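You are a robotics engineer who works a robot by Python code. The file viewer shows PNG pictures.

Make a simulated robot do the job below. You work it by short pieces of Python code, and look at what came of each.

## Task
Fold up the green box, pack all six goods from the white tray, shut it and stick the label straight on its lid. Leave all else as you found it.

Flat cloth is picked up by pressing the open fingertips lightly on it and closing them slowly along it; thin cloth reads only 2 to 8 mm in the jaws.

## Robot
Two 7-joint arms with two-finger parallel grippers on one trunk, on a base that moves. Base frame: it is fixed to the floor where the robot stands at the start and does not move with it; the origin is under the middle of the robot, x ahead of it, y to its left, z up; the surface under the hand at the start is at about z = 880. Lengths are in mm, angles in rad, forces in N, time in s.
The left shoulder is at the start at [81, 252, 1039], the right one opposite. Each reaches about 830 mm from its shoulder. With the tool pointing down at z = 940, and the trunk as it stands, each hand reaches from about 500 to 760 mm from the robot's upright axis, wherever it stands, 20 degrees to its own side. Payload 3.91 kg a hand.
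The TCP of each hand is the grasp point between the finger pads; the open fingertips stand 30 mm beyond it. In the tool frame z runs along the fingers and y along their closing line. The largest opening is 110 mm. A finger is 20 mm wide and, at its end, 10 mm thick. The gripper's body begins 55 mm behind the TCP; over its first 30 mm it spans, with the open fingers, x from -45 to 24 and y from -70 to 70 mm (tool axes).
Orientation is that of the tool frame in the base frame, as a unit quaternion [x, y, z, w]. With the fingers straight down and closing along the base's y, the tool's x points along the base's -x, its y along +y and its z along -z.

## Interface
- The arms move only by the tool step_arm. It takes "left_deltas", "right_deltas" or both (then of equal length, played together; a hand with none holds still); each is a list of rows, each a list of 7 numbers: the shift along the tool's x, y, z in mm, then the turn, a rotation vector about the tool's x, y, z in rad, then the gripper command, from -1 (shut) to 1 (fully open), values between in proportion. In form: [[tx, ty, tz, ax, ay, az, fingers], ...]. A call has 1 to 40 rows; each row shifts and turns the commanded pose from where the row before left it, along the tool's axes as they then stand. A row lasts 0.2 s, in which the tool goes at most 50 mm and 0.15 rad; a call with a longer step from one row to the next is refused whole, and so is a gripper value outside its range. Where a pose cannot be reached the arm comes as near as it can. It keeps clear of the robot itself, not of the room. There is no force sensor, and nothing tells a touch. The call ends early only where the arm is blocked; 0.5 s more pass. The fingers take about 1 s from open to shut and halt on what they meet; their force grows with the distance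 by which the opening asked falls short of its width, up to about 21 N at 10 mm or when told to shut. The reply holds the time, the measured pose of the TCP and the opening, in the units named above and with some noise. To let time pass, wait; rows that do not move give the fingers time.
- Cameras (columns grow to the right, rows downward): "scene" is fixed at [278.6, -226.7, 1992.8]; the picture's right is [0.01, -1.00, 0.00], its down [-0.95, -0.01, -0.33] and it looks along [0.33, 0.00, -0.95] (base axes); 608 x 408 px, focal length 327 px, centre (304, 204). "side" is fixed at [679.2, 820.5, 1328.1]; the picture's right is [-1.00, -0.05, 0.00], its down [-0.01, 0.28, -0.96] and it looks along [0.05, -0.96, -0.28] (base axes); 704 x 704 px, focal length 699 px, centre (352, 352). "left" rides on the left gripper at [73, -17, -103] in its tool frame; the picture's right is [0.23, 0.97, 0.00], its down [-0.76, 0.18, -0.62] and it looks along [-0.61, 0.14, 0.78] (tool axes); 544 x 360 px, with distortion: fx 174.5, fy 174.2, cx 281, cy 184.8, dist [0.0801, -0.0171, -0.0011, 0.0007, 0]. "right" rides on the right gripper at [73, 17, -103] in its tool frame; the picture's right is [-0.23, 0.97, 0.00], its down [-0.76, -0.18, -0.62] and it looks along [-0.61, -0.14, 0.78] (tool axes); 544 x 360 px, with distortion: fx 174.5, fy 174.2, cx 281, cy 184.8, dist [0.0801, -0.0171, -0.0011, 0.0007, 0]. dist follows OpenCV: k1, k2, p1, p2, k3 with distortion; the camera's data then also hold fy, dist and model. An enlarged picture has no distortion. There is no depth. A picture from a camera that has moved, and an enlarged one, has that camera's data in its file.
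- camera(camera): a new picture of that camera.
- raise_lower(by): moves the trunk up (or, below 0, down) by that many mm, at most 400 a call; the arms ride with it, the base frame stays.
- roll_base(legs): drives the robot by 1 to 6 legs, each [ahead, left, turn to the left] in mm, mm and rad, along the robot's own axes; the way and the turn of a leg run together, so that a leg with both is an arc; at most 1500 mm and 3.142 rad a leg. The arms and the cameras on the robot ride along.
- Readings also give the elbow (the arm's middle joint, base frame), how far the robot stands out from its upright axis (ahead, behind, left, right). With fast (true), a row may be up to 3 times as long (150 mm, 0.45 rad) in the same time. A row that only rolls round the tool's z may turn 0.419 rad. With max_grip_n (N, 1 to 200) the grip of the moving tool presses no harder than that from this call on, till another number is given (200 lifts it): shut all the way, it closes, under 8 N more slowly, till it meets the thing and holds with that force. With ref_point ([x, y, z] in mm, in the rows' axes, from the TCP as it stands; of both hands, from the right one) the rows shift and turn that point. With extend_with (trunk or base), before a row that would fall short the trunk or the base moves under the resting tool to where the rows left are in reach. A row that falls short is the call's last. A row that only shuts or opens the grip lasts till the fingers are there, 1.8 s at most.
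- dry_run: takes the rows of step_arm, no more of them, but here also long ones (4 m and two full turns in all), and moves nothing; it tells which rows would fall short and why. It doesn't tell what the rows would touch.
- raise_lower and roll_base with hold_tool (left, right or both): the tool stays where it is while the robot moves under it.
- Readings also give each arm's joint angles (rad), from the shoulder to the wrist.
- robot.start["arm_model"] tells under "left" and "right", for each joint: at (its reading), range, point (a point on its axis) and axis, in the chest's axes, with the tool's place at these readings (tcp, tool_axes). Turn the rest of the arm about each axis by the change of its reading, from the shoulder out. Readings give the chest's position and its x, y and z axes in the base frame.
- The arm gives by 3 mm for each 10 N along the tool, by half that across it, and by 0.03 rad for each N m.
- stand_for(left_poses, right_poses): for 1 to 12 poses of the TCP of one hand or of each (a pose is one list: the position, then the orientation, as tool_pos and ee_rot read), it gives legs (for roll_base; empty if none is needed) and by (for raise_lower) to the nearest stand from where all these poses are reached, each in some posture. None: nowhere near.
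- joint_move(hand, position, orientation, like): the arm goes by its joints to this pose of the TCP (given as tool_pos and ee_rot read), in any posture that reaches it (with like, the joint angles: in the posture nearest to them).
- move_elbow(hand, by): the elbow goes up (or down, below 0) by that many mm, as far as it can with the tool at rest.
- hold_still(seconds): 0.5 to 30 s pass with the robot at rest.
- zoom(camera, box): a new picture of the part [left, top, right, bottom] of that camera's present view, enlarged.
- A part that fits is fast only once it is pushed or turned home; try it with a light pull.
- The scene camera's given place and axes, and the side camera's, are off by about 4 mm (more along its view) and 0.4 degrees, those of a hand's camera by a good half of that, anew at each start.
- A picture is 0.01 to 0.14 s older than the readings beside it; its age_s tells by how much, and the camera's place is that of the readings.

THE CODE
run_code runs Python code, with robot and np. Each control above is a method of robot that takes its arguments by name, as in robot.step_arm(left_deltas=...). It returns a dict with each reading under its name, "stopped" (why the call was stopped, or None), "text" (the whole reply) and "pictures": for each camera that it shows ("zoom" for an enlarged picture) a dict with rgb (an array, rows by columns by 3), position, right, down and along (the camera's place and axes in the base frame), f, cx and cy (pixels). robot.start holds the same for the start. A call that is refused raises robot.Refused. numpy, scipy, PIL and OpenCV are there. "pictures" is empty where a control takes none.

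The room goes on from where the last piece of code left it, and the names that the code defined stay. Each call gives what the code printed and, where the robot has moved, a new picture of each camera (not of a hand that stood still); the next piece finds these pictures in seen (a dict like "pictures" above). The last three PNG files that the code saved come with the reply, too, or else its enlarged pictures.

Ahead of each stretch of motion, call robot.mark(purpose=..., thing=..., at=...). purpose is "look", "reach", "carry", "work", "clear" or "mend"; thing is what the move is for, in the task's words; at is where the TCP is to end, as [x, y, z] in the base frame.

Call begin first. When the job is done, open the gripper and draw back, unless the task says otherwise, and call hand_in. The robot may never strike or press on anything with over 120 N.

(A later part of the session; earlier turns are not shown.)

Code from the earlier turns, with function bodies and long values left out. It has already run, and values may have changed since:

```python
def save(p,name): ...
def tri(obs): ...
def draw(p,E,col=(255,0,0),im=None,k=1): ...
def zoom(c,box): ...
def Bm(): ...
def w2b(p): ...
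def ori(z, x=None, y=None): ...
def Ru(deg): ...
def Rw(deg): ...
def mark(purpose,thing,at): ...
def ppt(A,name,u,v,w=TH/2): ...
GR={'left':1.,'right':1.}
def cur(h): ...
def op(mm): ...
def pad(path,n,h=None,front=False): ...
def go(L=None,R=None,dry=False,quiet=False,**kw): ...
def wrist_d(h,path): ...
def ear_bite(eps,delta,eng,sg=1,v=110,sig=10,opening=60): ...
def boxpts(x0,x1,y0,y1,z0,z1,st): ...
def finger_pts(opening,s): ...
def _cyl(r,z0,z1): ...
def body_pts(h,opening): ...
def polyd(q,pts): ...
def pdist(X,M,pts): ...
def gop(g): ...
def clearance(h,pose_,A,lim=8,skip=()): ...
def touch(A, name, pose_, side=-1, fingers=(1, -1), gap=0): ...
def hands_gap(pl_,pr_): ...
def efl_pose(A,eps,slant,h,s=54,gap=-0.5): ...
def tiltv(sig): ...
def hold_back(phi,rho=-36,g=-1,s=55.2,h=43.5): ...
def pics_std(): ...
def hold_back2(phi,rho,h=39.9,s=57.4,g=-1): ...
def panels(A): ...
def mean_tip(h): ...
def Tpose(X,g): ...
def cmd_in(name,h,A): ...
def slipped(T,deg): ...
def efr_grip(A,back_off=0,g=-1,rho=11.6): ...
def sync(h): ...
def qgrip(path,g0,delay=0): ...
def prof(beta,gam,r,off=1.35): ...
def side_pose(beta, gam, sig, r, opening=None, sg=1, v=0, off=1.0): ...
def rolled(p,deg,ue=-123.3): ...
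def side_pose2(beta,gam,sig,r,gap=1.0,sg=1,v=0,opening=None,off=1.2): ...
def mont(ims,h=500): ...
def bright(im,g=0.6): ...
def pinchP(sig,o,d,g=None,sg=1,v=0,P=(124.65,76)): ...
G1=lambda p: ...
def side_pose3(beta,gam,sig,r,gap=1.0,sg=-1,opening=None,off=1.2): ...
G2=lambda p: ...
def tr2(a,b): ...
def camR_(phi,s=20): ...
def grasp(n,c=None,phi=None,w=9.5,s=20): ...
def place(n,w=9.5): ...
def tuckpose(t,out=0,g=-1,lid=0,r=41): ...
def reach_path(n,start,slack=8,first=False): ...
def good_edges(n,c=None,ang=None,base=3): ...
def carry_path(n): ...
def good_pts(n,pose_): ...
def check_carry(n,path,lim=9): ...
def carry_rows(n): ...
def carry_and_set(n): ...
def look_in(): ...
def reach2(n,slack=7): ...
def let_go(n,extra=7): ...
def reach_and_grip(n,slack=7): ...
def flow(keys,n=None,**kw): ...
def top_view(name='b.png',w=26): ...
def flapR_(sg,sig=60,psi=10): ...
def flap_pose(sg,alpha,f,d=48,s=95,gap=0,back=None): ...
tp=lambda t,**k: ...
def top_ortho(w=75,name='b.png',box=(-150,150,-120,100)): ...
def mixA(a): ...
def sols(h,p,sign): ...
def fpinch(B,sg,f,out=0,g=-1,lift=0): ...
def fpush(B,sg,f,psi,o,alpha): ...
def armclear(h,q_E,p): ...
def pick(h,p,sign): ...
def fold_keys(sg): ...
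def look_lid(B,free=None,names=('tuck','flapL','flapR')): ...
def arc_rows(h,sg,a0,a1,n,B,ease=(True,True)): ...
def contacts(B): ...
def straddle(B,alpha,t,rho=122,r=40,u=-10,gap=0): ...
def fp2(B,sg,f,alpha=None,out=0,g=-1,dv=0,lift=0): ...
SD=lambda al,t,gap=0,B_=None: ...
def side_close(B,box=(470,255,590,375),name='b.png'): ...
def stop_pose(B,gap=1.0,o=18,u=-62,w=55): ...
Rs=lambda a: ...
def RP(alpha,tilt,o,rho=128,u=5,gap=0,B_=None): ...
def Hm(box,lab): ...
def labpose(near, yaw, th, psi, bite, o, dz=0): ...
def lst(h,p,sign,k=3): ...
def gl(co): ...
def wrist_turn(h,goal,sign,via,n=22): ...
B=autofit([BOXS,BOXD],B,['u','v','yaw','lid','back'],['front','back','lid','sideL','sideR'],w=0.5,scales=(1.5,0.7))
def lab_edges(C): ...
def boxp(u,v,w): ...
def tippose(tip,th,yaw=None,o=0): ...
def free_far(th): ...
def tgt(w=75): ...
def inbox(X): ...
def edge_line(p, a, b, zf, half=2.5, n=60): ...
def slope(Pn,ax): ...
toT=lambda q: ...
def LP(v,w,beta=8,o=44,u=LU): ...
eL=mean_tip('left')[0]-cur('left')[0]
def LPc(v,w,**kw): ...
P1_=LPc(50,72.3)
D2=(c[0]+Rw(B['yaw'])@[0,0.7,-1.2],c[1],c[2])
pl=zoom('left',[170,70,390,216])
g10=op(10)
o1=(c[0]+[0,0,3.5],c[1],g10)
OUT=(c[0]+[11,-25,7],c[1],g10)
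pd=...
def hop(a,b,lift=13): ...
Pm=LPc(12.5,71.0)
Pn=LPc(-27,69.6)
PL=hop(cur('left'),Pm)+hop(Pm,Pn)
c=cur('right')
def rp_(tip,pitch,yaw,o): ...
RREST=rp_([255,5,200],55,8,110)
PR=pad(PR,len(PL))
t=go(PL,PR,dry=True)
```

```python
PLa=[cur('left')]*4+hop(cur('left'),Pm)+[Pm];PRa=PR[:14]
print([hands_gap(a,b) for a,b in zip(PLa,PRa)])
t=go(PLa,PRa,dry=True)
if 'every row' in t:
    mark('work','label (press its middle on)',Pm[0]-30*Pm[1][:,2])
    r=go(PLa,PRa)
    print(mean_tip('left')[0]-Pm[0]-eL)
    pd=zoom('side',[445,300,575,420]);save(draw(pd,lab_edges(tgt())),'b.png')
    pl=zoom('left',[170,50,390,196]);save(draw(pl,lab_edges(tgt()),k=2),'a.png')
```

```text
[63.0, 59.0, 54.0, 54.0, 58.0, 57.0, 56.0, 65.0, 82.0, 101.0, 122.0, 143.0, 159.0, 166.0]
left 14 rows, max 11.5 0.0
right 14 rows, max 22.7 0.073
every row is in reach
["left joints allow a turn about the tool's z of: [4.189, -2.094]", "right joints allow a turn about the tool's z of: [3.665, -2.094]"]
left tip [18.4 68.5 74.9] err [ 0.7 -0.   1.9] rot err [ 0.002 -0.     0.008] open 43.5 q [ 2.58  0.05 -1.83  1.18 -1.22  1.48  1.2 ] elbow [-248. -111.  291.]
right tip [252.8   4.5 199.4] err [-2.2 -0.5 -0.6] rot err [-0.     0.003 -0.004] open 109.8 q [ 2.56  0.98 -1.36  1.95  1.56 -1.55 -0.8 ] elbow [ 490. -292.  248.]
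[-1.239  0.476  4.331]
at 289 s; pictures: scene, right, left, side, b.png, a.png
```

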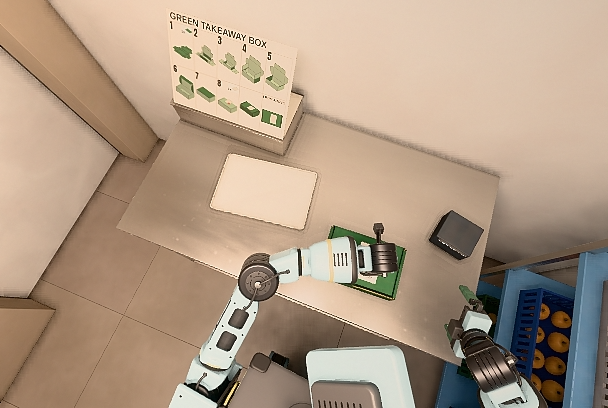

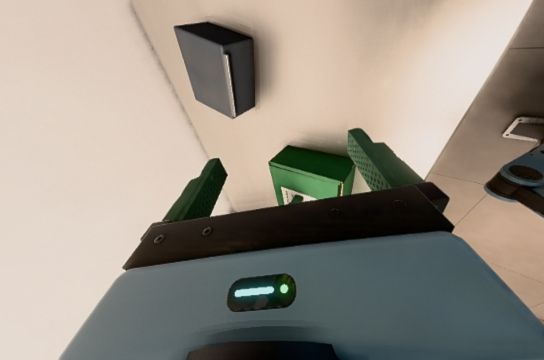

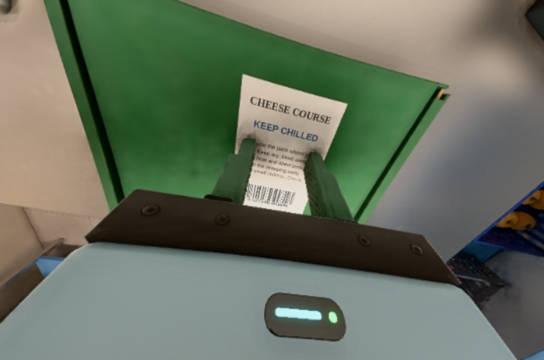

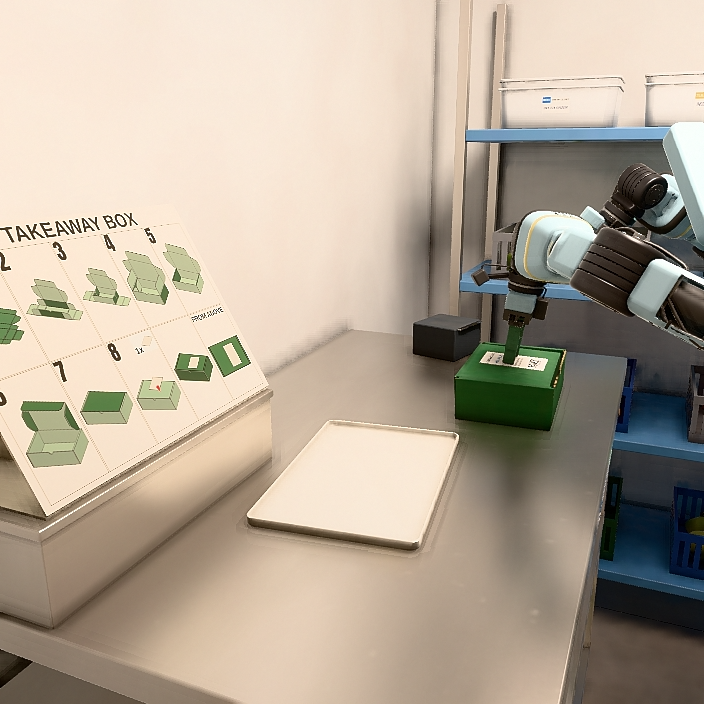

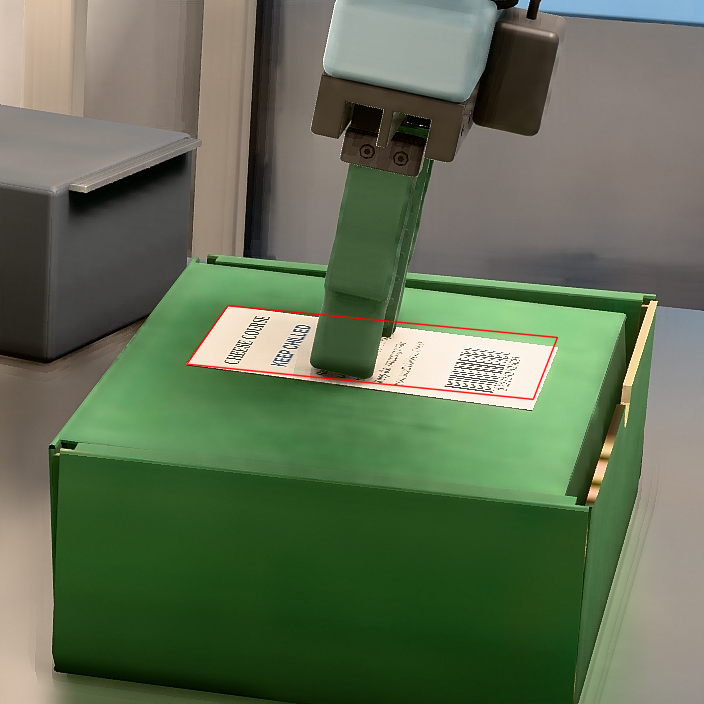

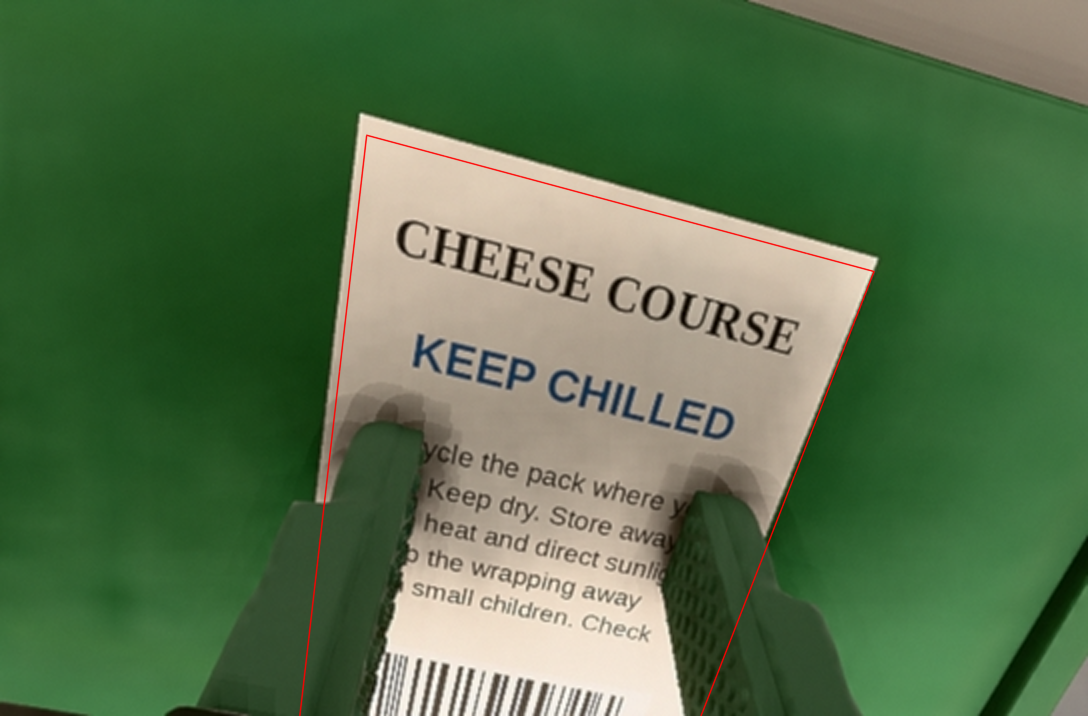

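```python
Pn=LPc(-28,68.8)
PLb=hop(cur('left'),Pn)
mark('work','label (press its near end on)',Pn[0]-30*Pn[1][:,2])
r=go(PLb,None)
print(mean_tip('left')[0]-Pn[0]-eL)
pd=zoom('side',[445,300,575,420]);save(pd['rgb'],'b.png')
pl=zoom('left',[150,10,410,190]);save(draw(pl,[],k=2),'a.png')
```

```text
["left joints allow a turn about the tool's z of: [4.363, -1.92]"]
left tip [20.3 27.9 74. ] err [ 0.8 -0.1  3.2] rot err [0.004 0.    0.008] open 43.4 q [ 2.62  0.09 -1.82  1.36 -1.22  1.46  1.34] elbow [-267. -117.  302.]
right tip [252.5   4.6 199.2] err [-2.5 -0.4 -0.8] rot err [ 0.001 -0.    -0.002] open 109.8 q [ 2.56  0.98 -1.36  1.95  1.56 -1.55 -0.79] elbow [ 490. -292.  248.]
[-1.274  0.586  5.645]
at 291 s; pictures: scene, left, side, b.png, a.png
```

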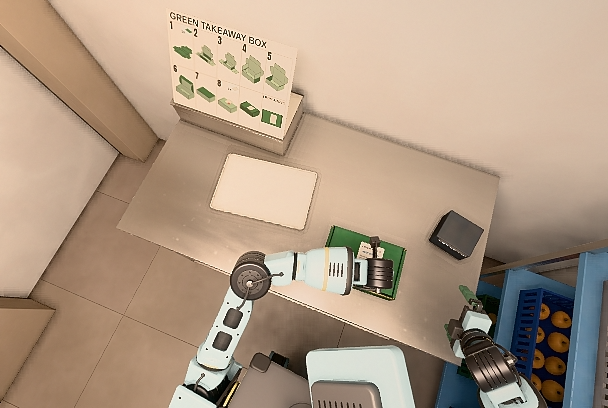

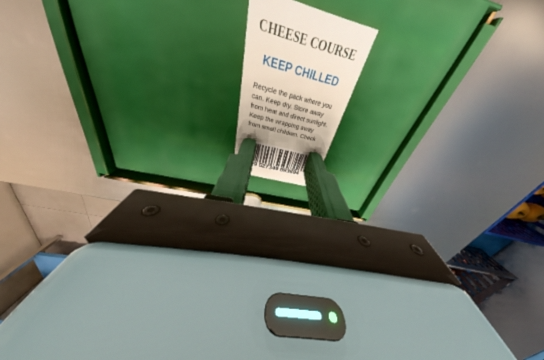

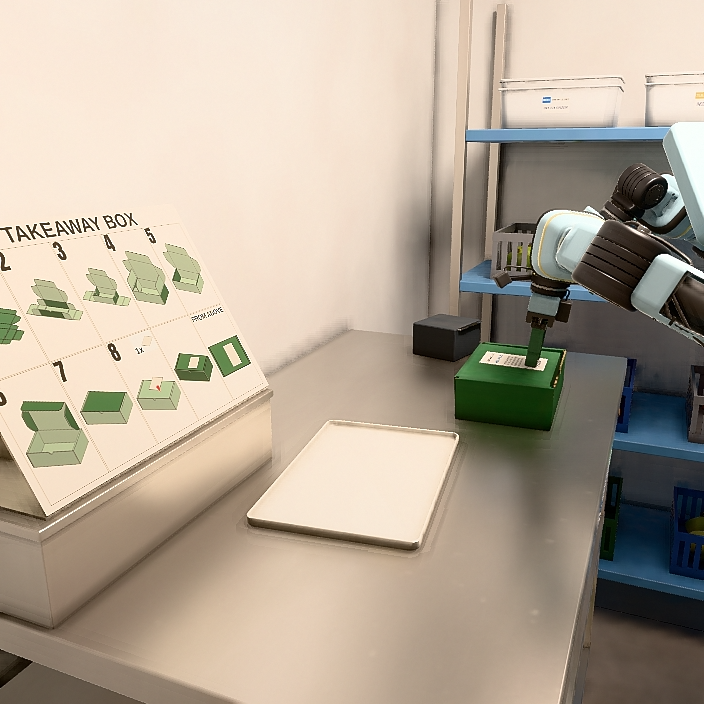

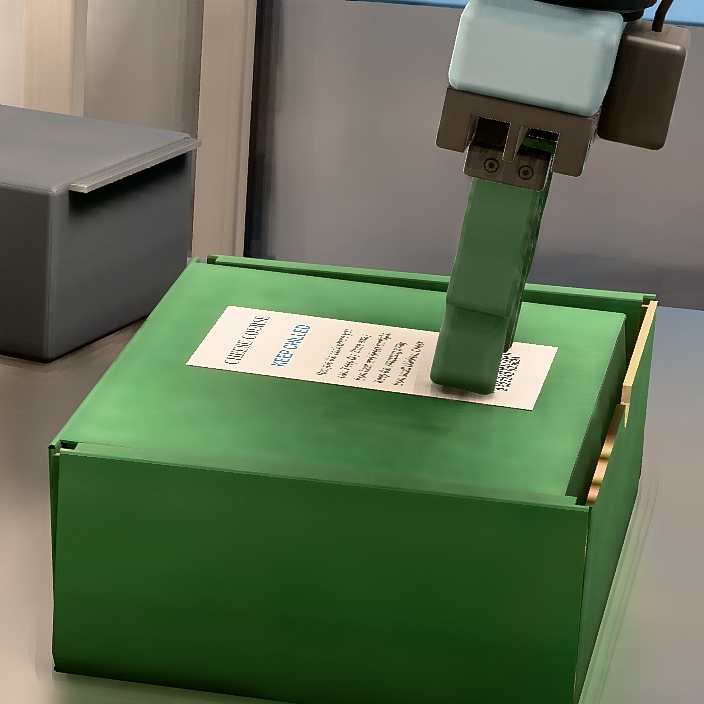

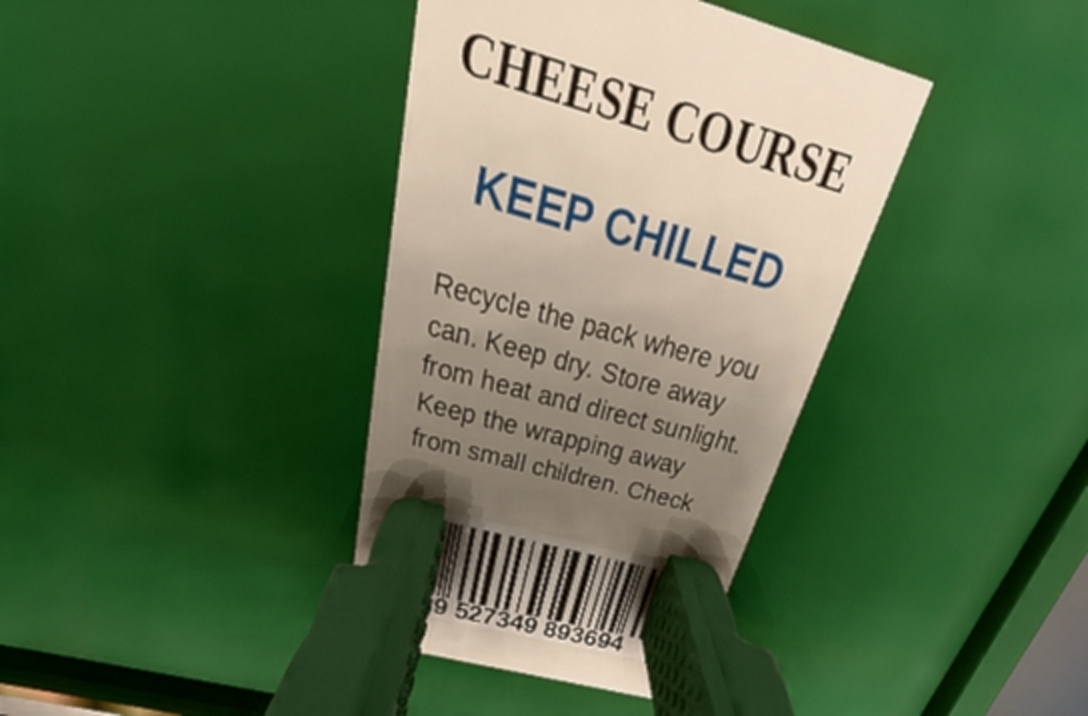

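```python
l=cur('left')
k1=(l[0]+[-2,-2,32],l[1],l[2]);k2=(l[0]+[-80,-12,100],l[1],op(80));LREST=(np.array([-235,-10,205.]),ori([0.05,0.3,-1],x=[0,1,0]),1.0)
PL=qgrip(flow([l,k1,k2,LREST],n=13),GR['left'])
print([round(gop(p[2])) for p in PL],[clearance('left',p,B,lim=12) for p in PL[:5]])
t=go(PL,None,dry=True)
if 'every row' in t:
    mark('clear','green box',LREST[0]-30*LREST[1][:,2])
    r=go(PL,None)
    ps=zoom('scene',[305,215,420,305]);save(draw(ps,[],k=2),'a.png')
    pd=zoom('side',[445,315,575,435]);save(pd['rgb'],'b.png')
```

```text
[43, 43, 53, 63, 73, 82, 86, 91, 96, 100, 105, 108, 110] [{'f+:lid': 9.2, 'f-:lid': 9.2}, {}, {}, {}, {}]
left 13 rows, max 32.3 0.025
every row is in reach
["left joints allow a turn about the tool's z of: [4.189, -1.92]"]
left tip [-233.1  -10.8  204.4] err [ 1.9 -0.8 -0.6] rot err [-0.005  0.     0.007] open 108.4 q [ 2.79  0.84 -1.56  1.86 -1.26  1.74  1.14] elbow [-495. -203.  301.]
right tip [253.    5.2 199. ] err [-2.   0.2 -1. ] rot err [ 0.001  0.002 -0.003] open 109.8 q [ 2.59  0.98 -1.39  1.95  1.57 -1.53 -0.79] elbow [ 491. -294.  247.]
at 294 s; pictures: scene, left, side, a.png, b.png
```

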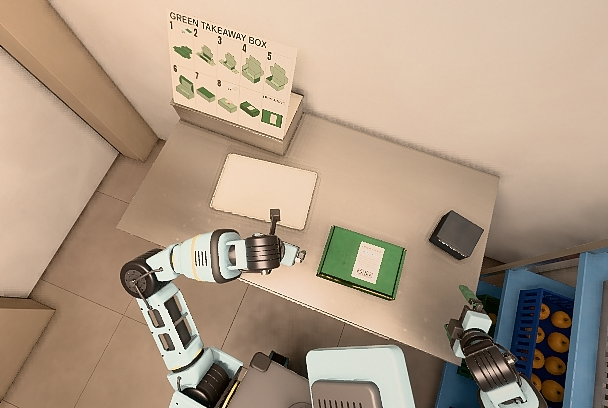

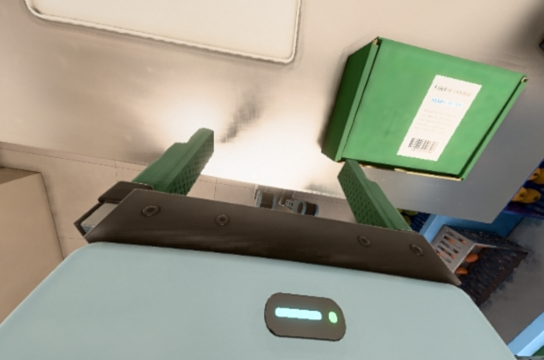

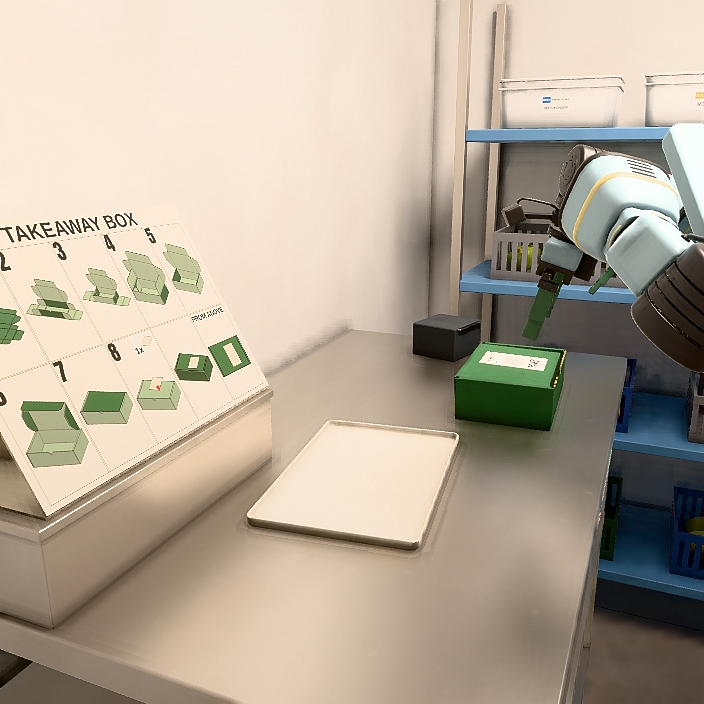

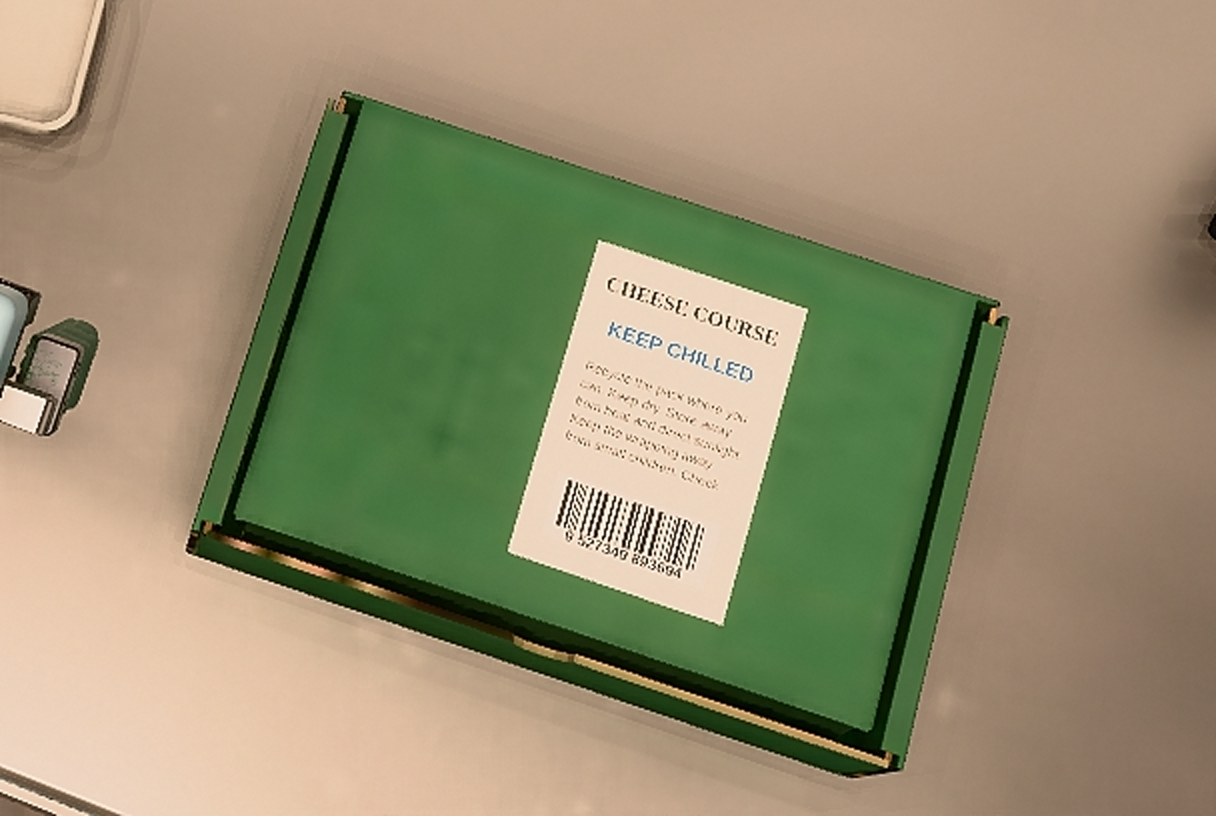

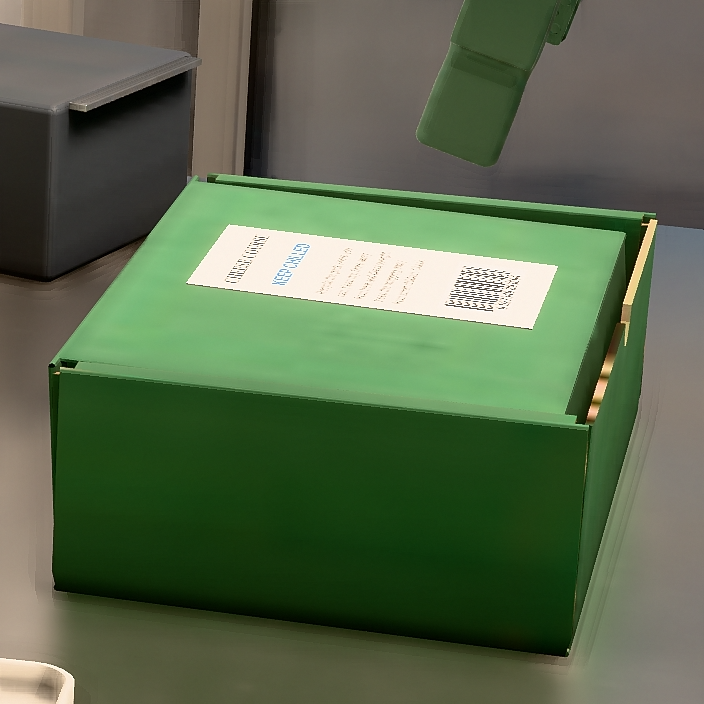

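```python
Q={}
for nm,a,b in (('FL',(598,240),(187,283)),('FR',(809,309),(229,225)),('NR',(723,625),(558,266)),('NL',(508,551),(533,329))):
    X,e=tri([(ps,a[0]/2,a[1]/2),(pd,*b)]);Q[nm]=inbox(w2b(X));print(nm,Q[nm].round(1),np.round(e,1))
print('centre',np.mean(list(Q.values()),0).round(1))
for nm,a,b,ax in (('far','FL','FR',0),('near','NL','NR',0),('left','NL','FL',1),('right','NR','FR',1)):
    print(nm,slope(edge_line(ps,toT(Q[a]),toT(Q[b]),None),ax))
for nm,a,b,ax in (('lid front',(-112,306.5),(112,306.5),0),('lid back',(-112,152),(112,152),0)):
    print(nm,slope(edge_line(ps,ppt(B,'lid',*a,0),ppt(B,'lid',*b,0),None),ax))
s0=robot.start['pictures'];sc=robot.camera(camera='scene')['pictures']['scene']['rgb'];sd=robot.camera(camera='side')['pictures']['side']['rgb']
save(np.concatenate([s0['scene']['rgb'],sc],1),'a.png');save(np.concatenate([s0['side']['rgb'],sd],1),'b.png')
pl=zoom('left',[310,20,544,190]);save(draw(pl,[],k=2),'c.png')
```

```text
FL [-19.2  61.2  75.1] [0.1 0.1]
FR [57.6 61.  74.8] [0.2 0.2]
NR [ 56.8 -53.1  71.7] [0.1 0.1]
NL [-19.4 -52.7  71.5] [0.2 0.2]
centre [18.9  4.1 73.3]
far (-0.31, 61.5)
near (-0.4, -52.8)
left (-0.29, -19.8)
right (-0.32, 56.6)
lid front (0.02, -70.9)
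lid back (-0.04, 85.2)
at 294 s; pictures: a.png, b.png, c.png
```

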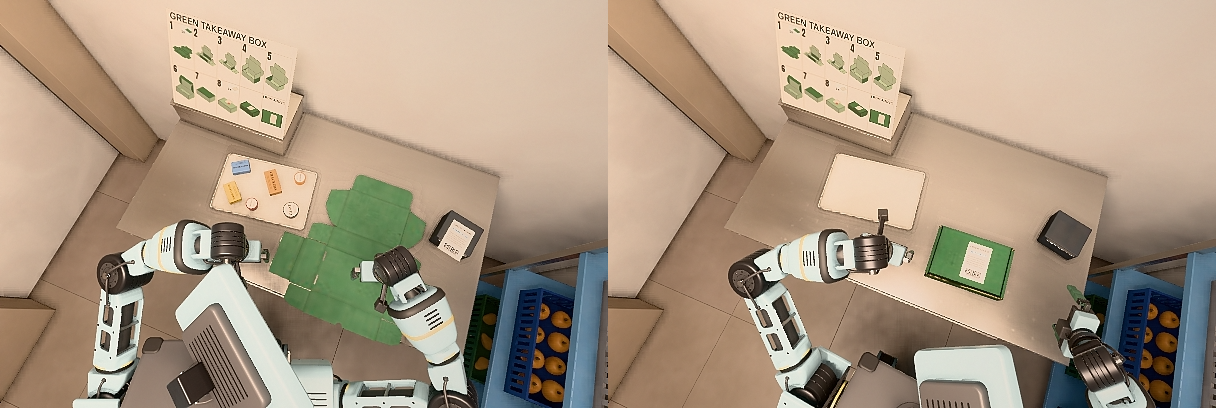

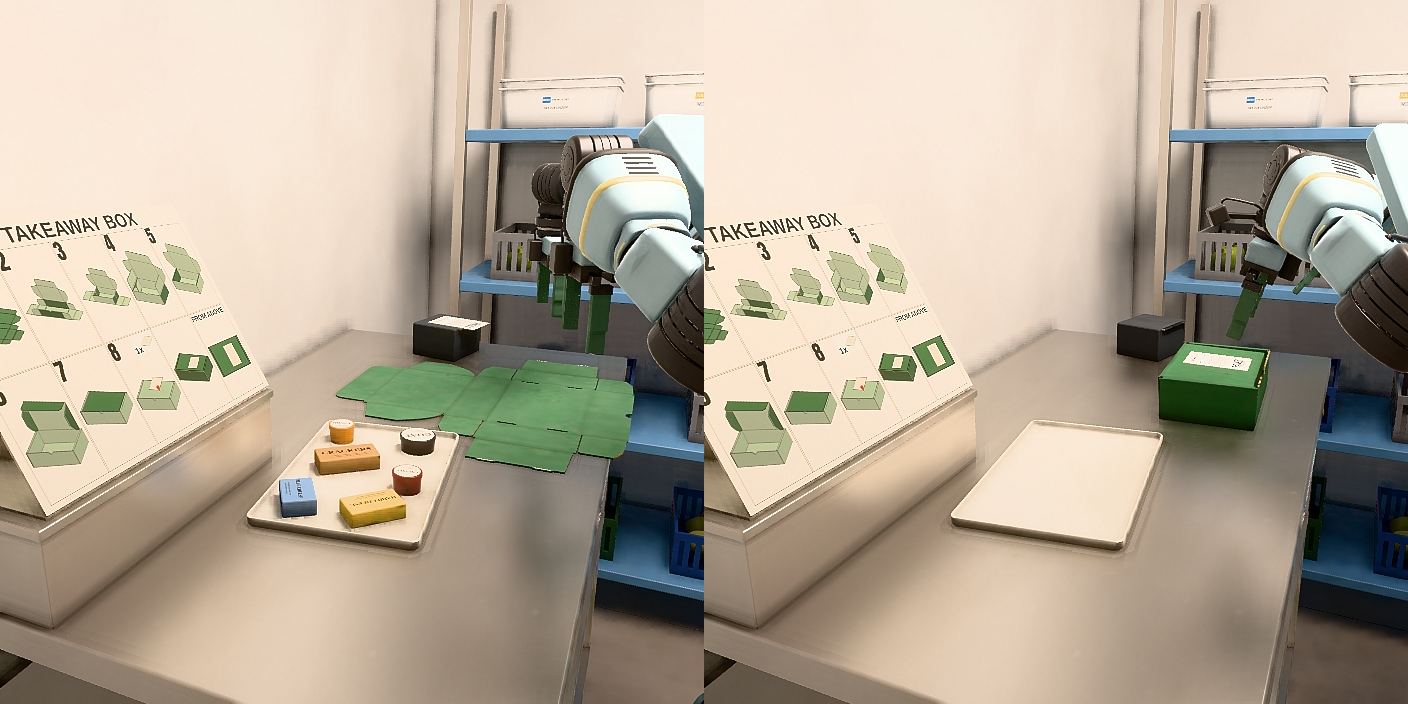

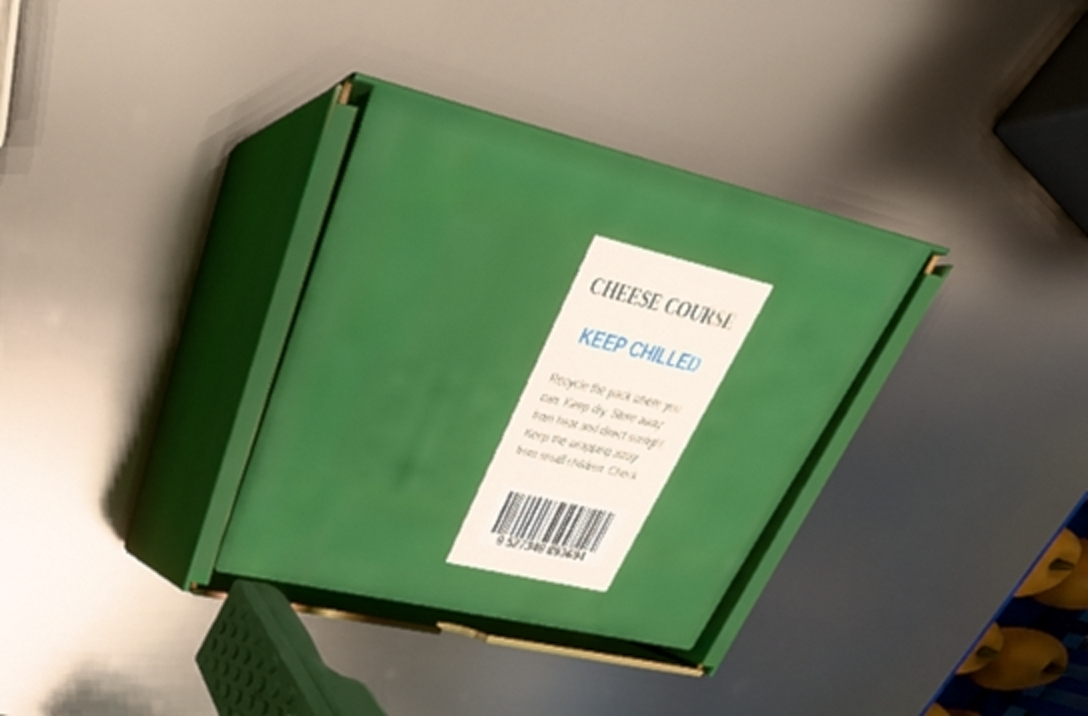

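Request:
hand_in()

```text
Handed in.
```

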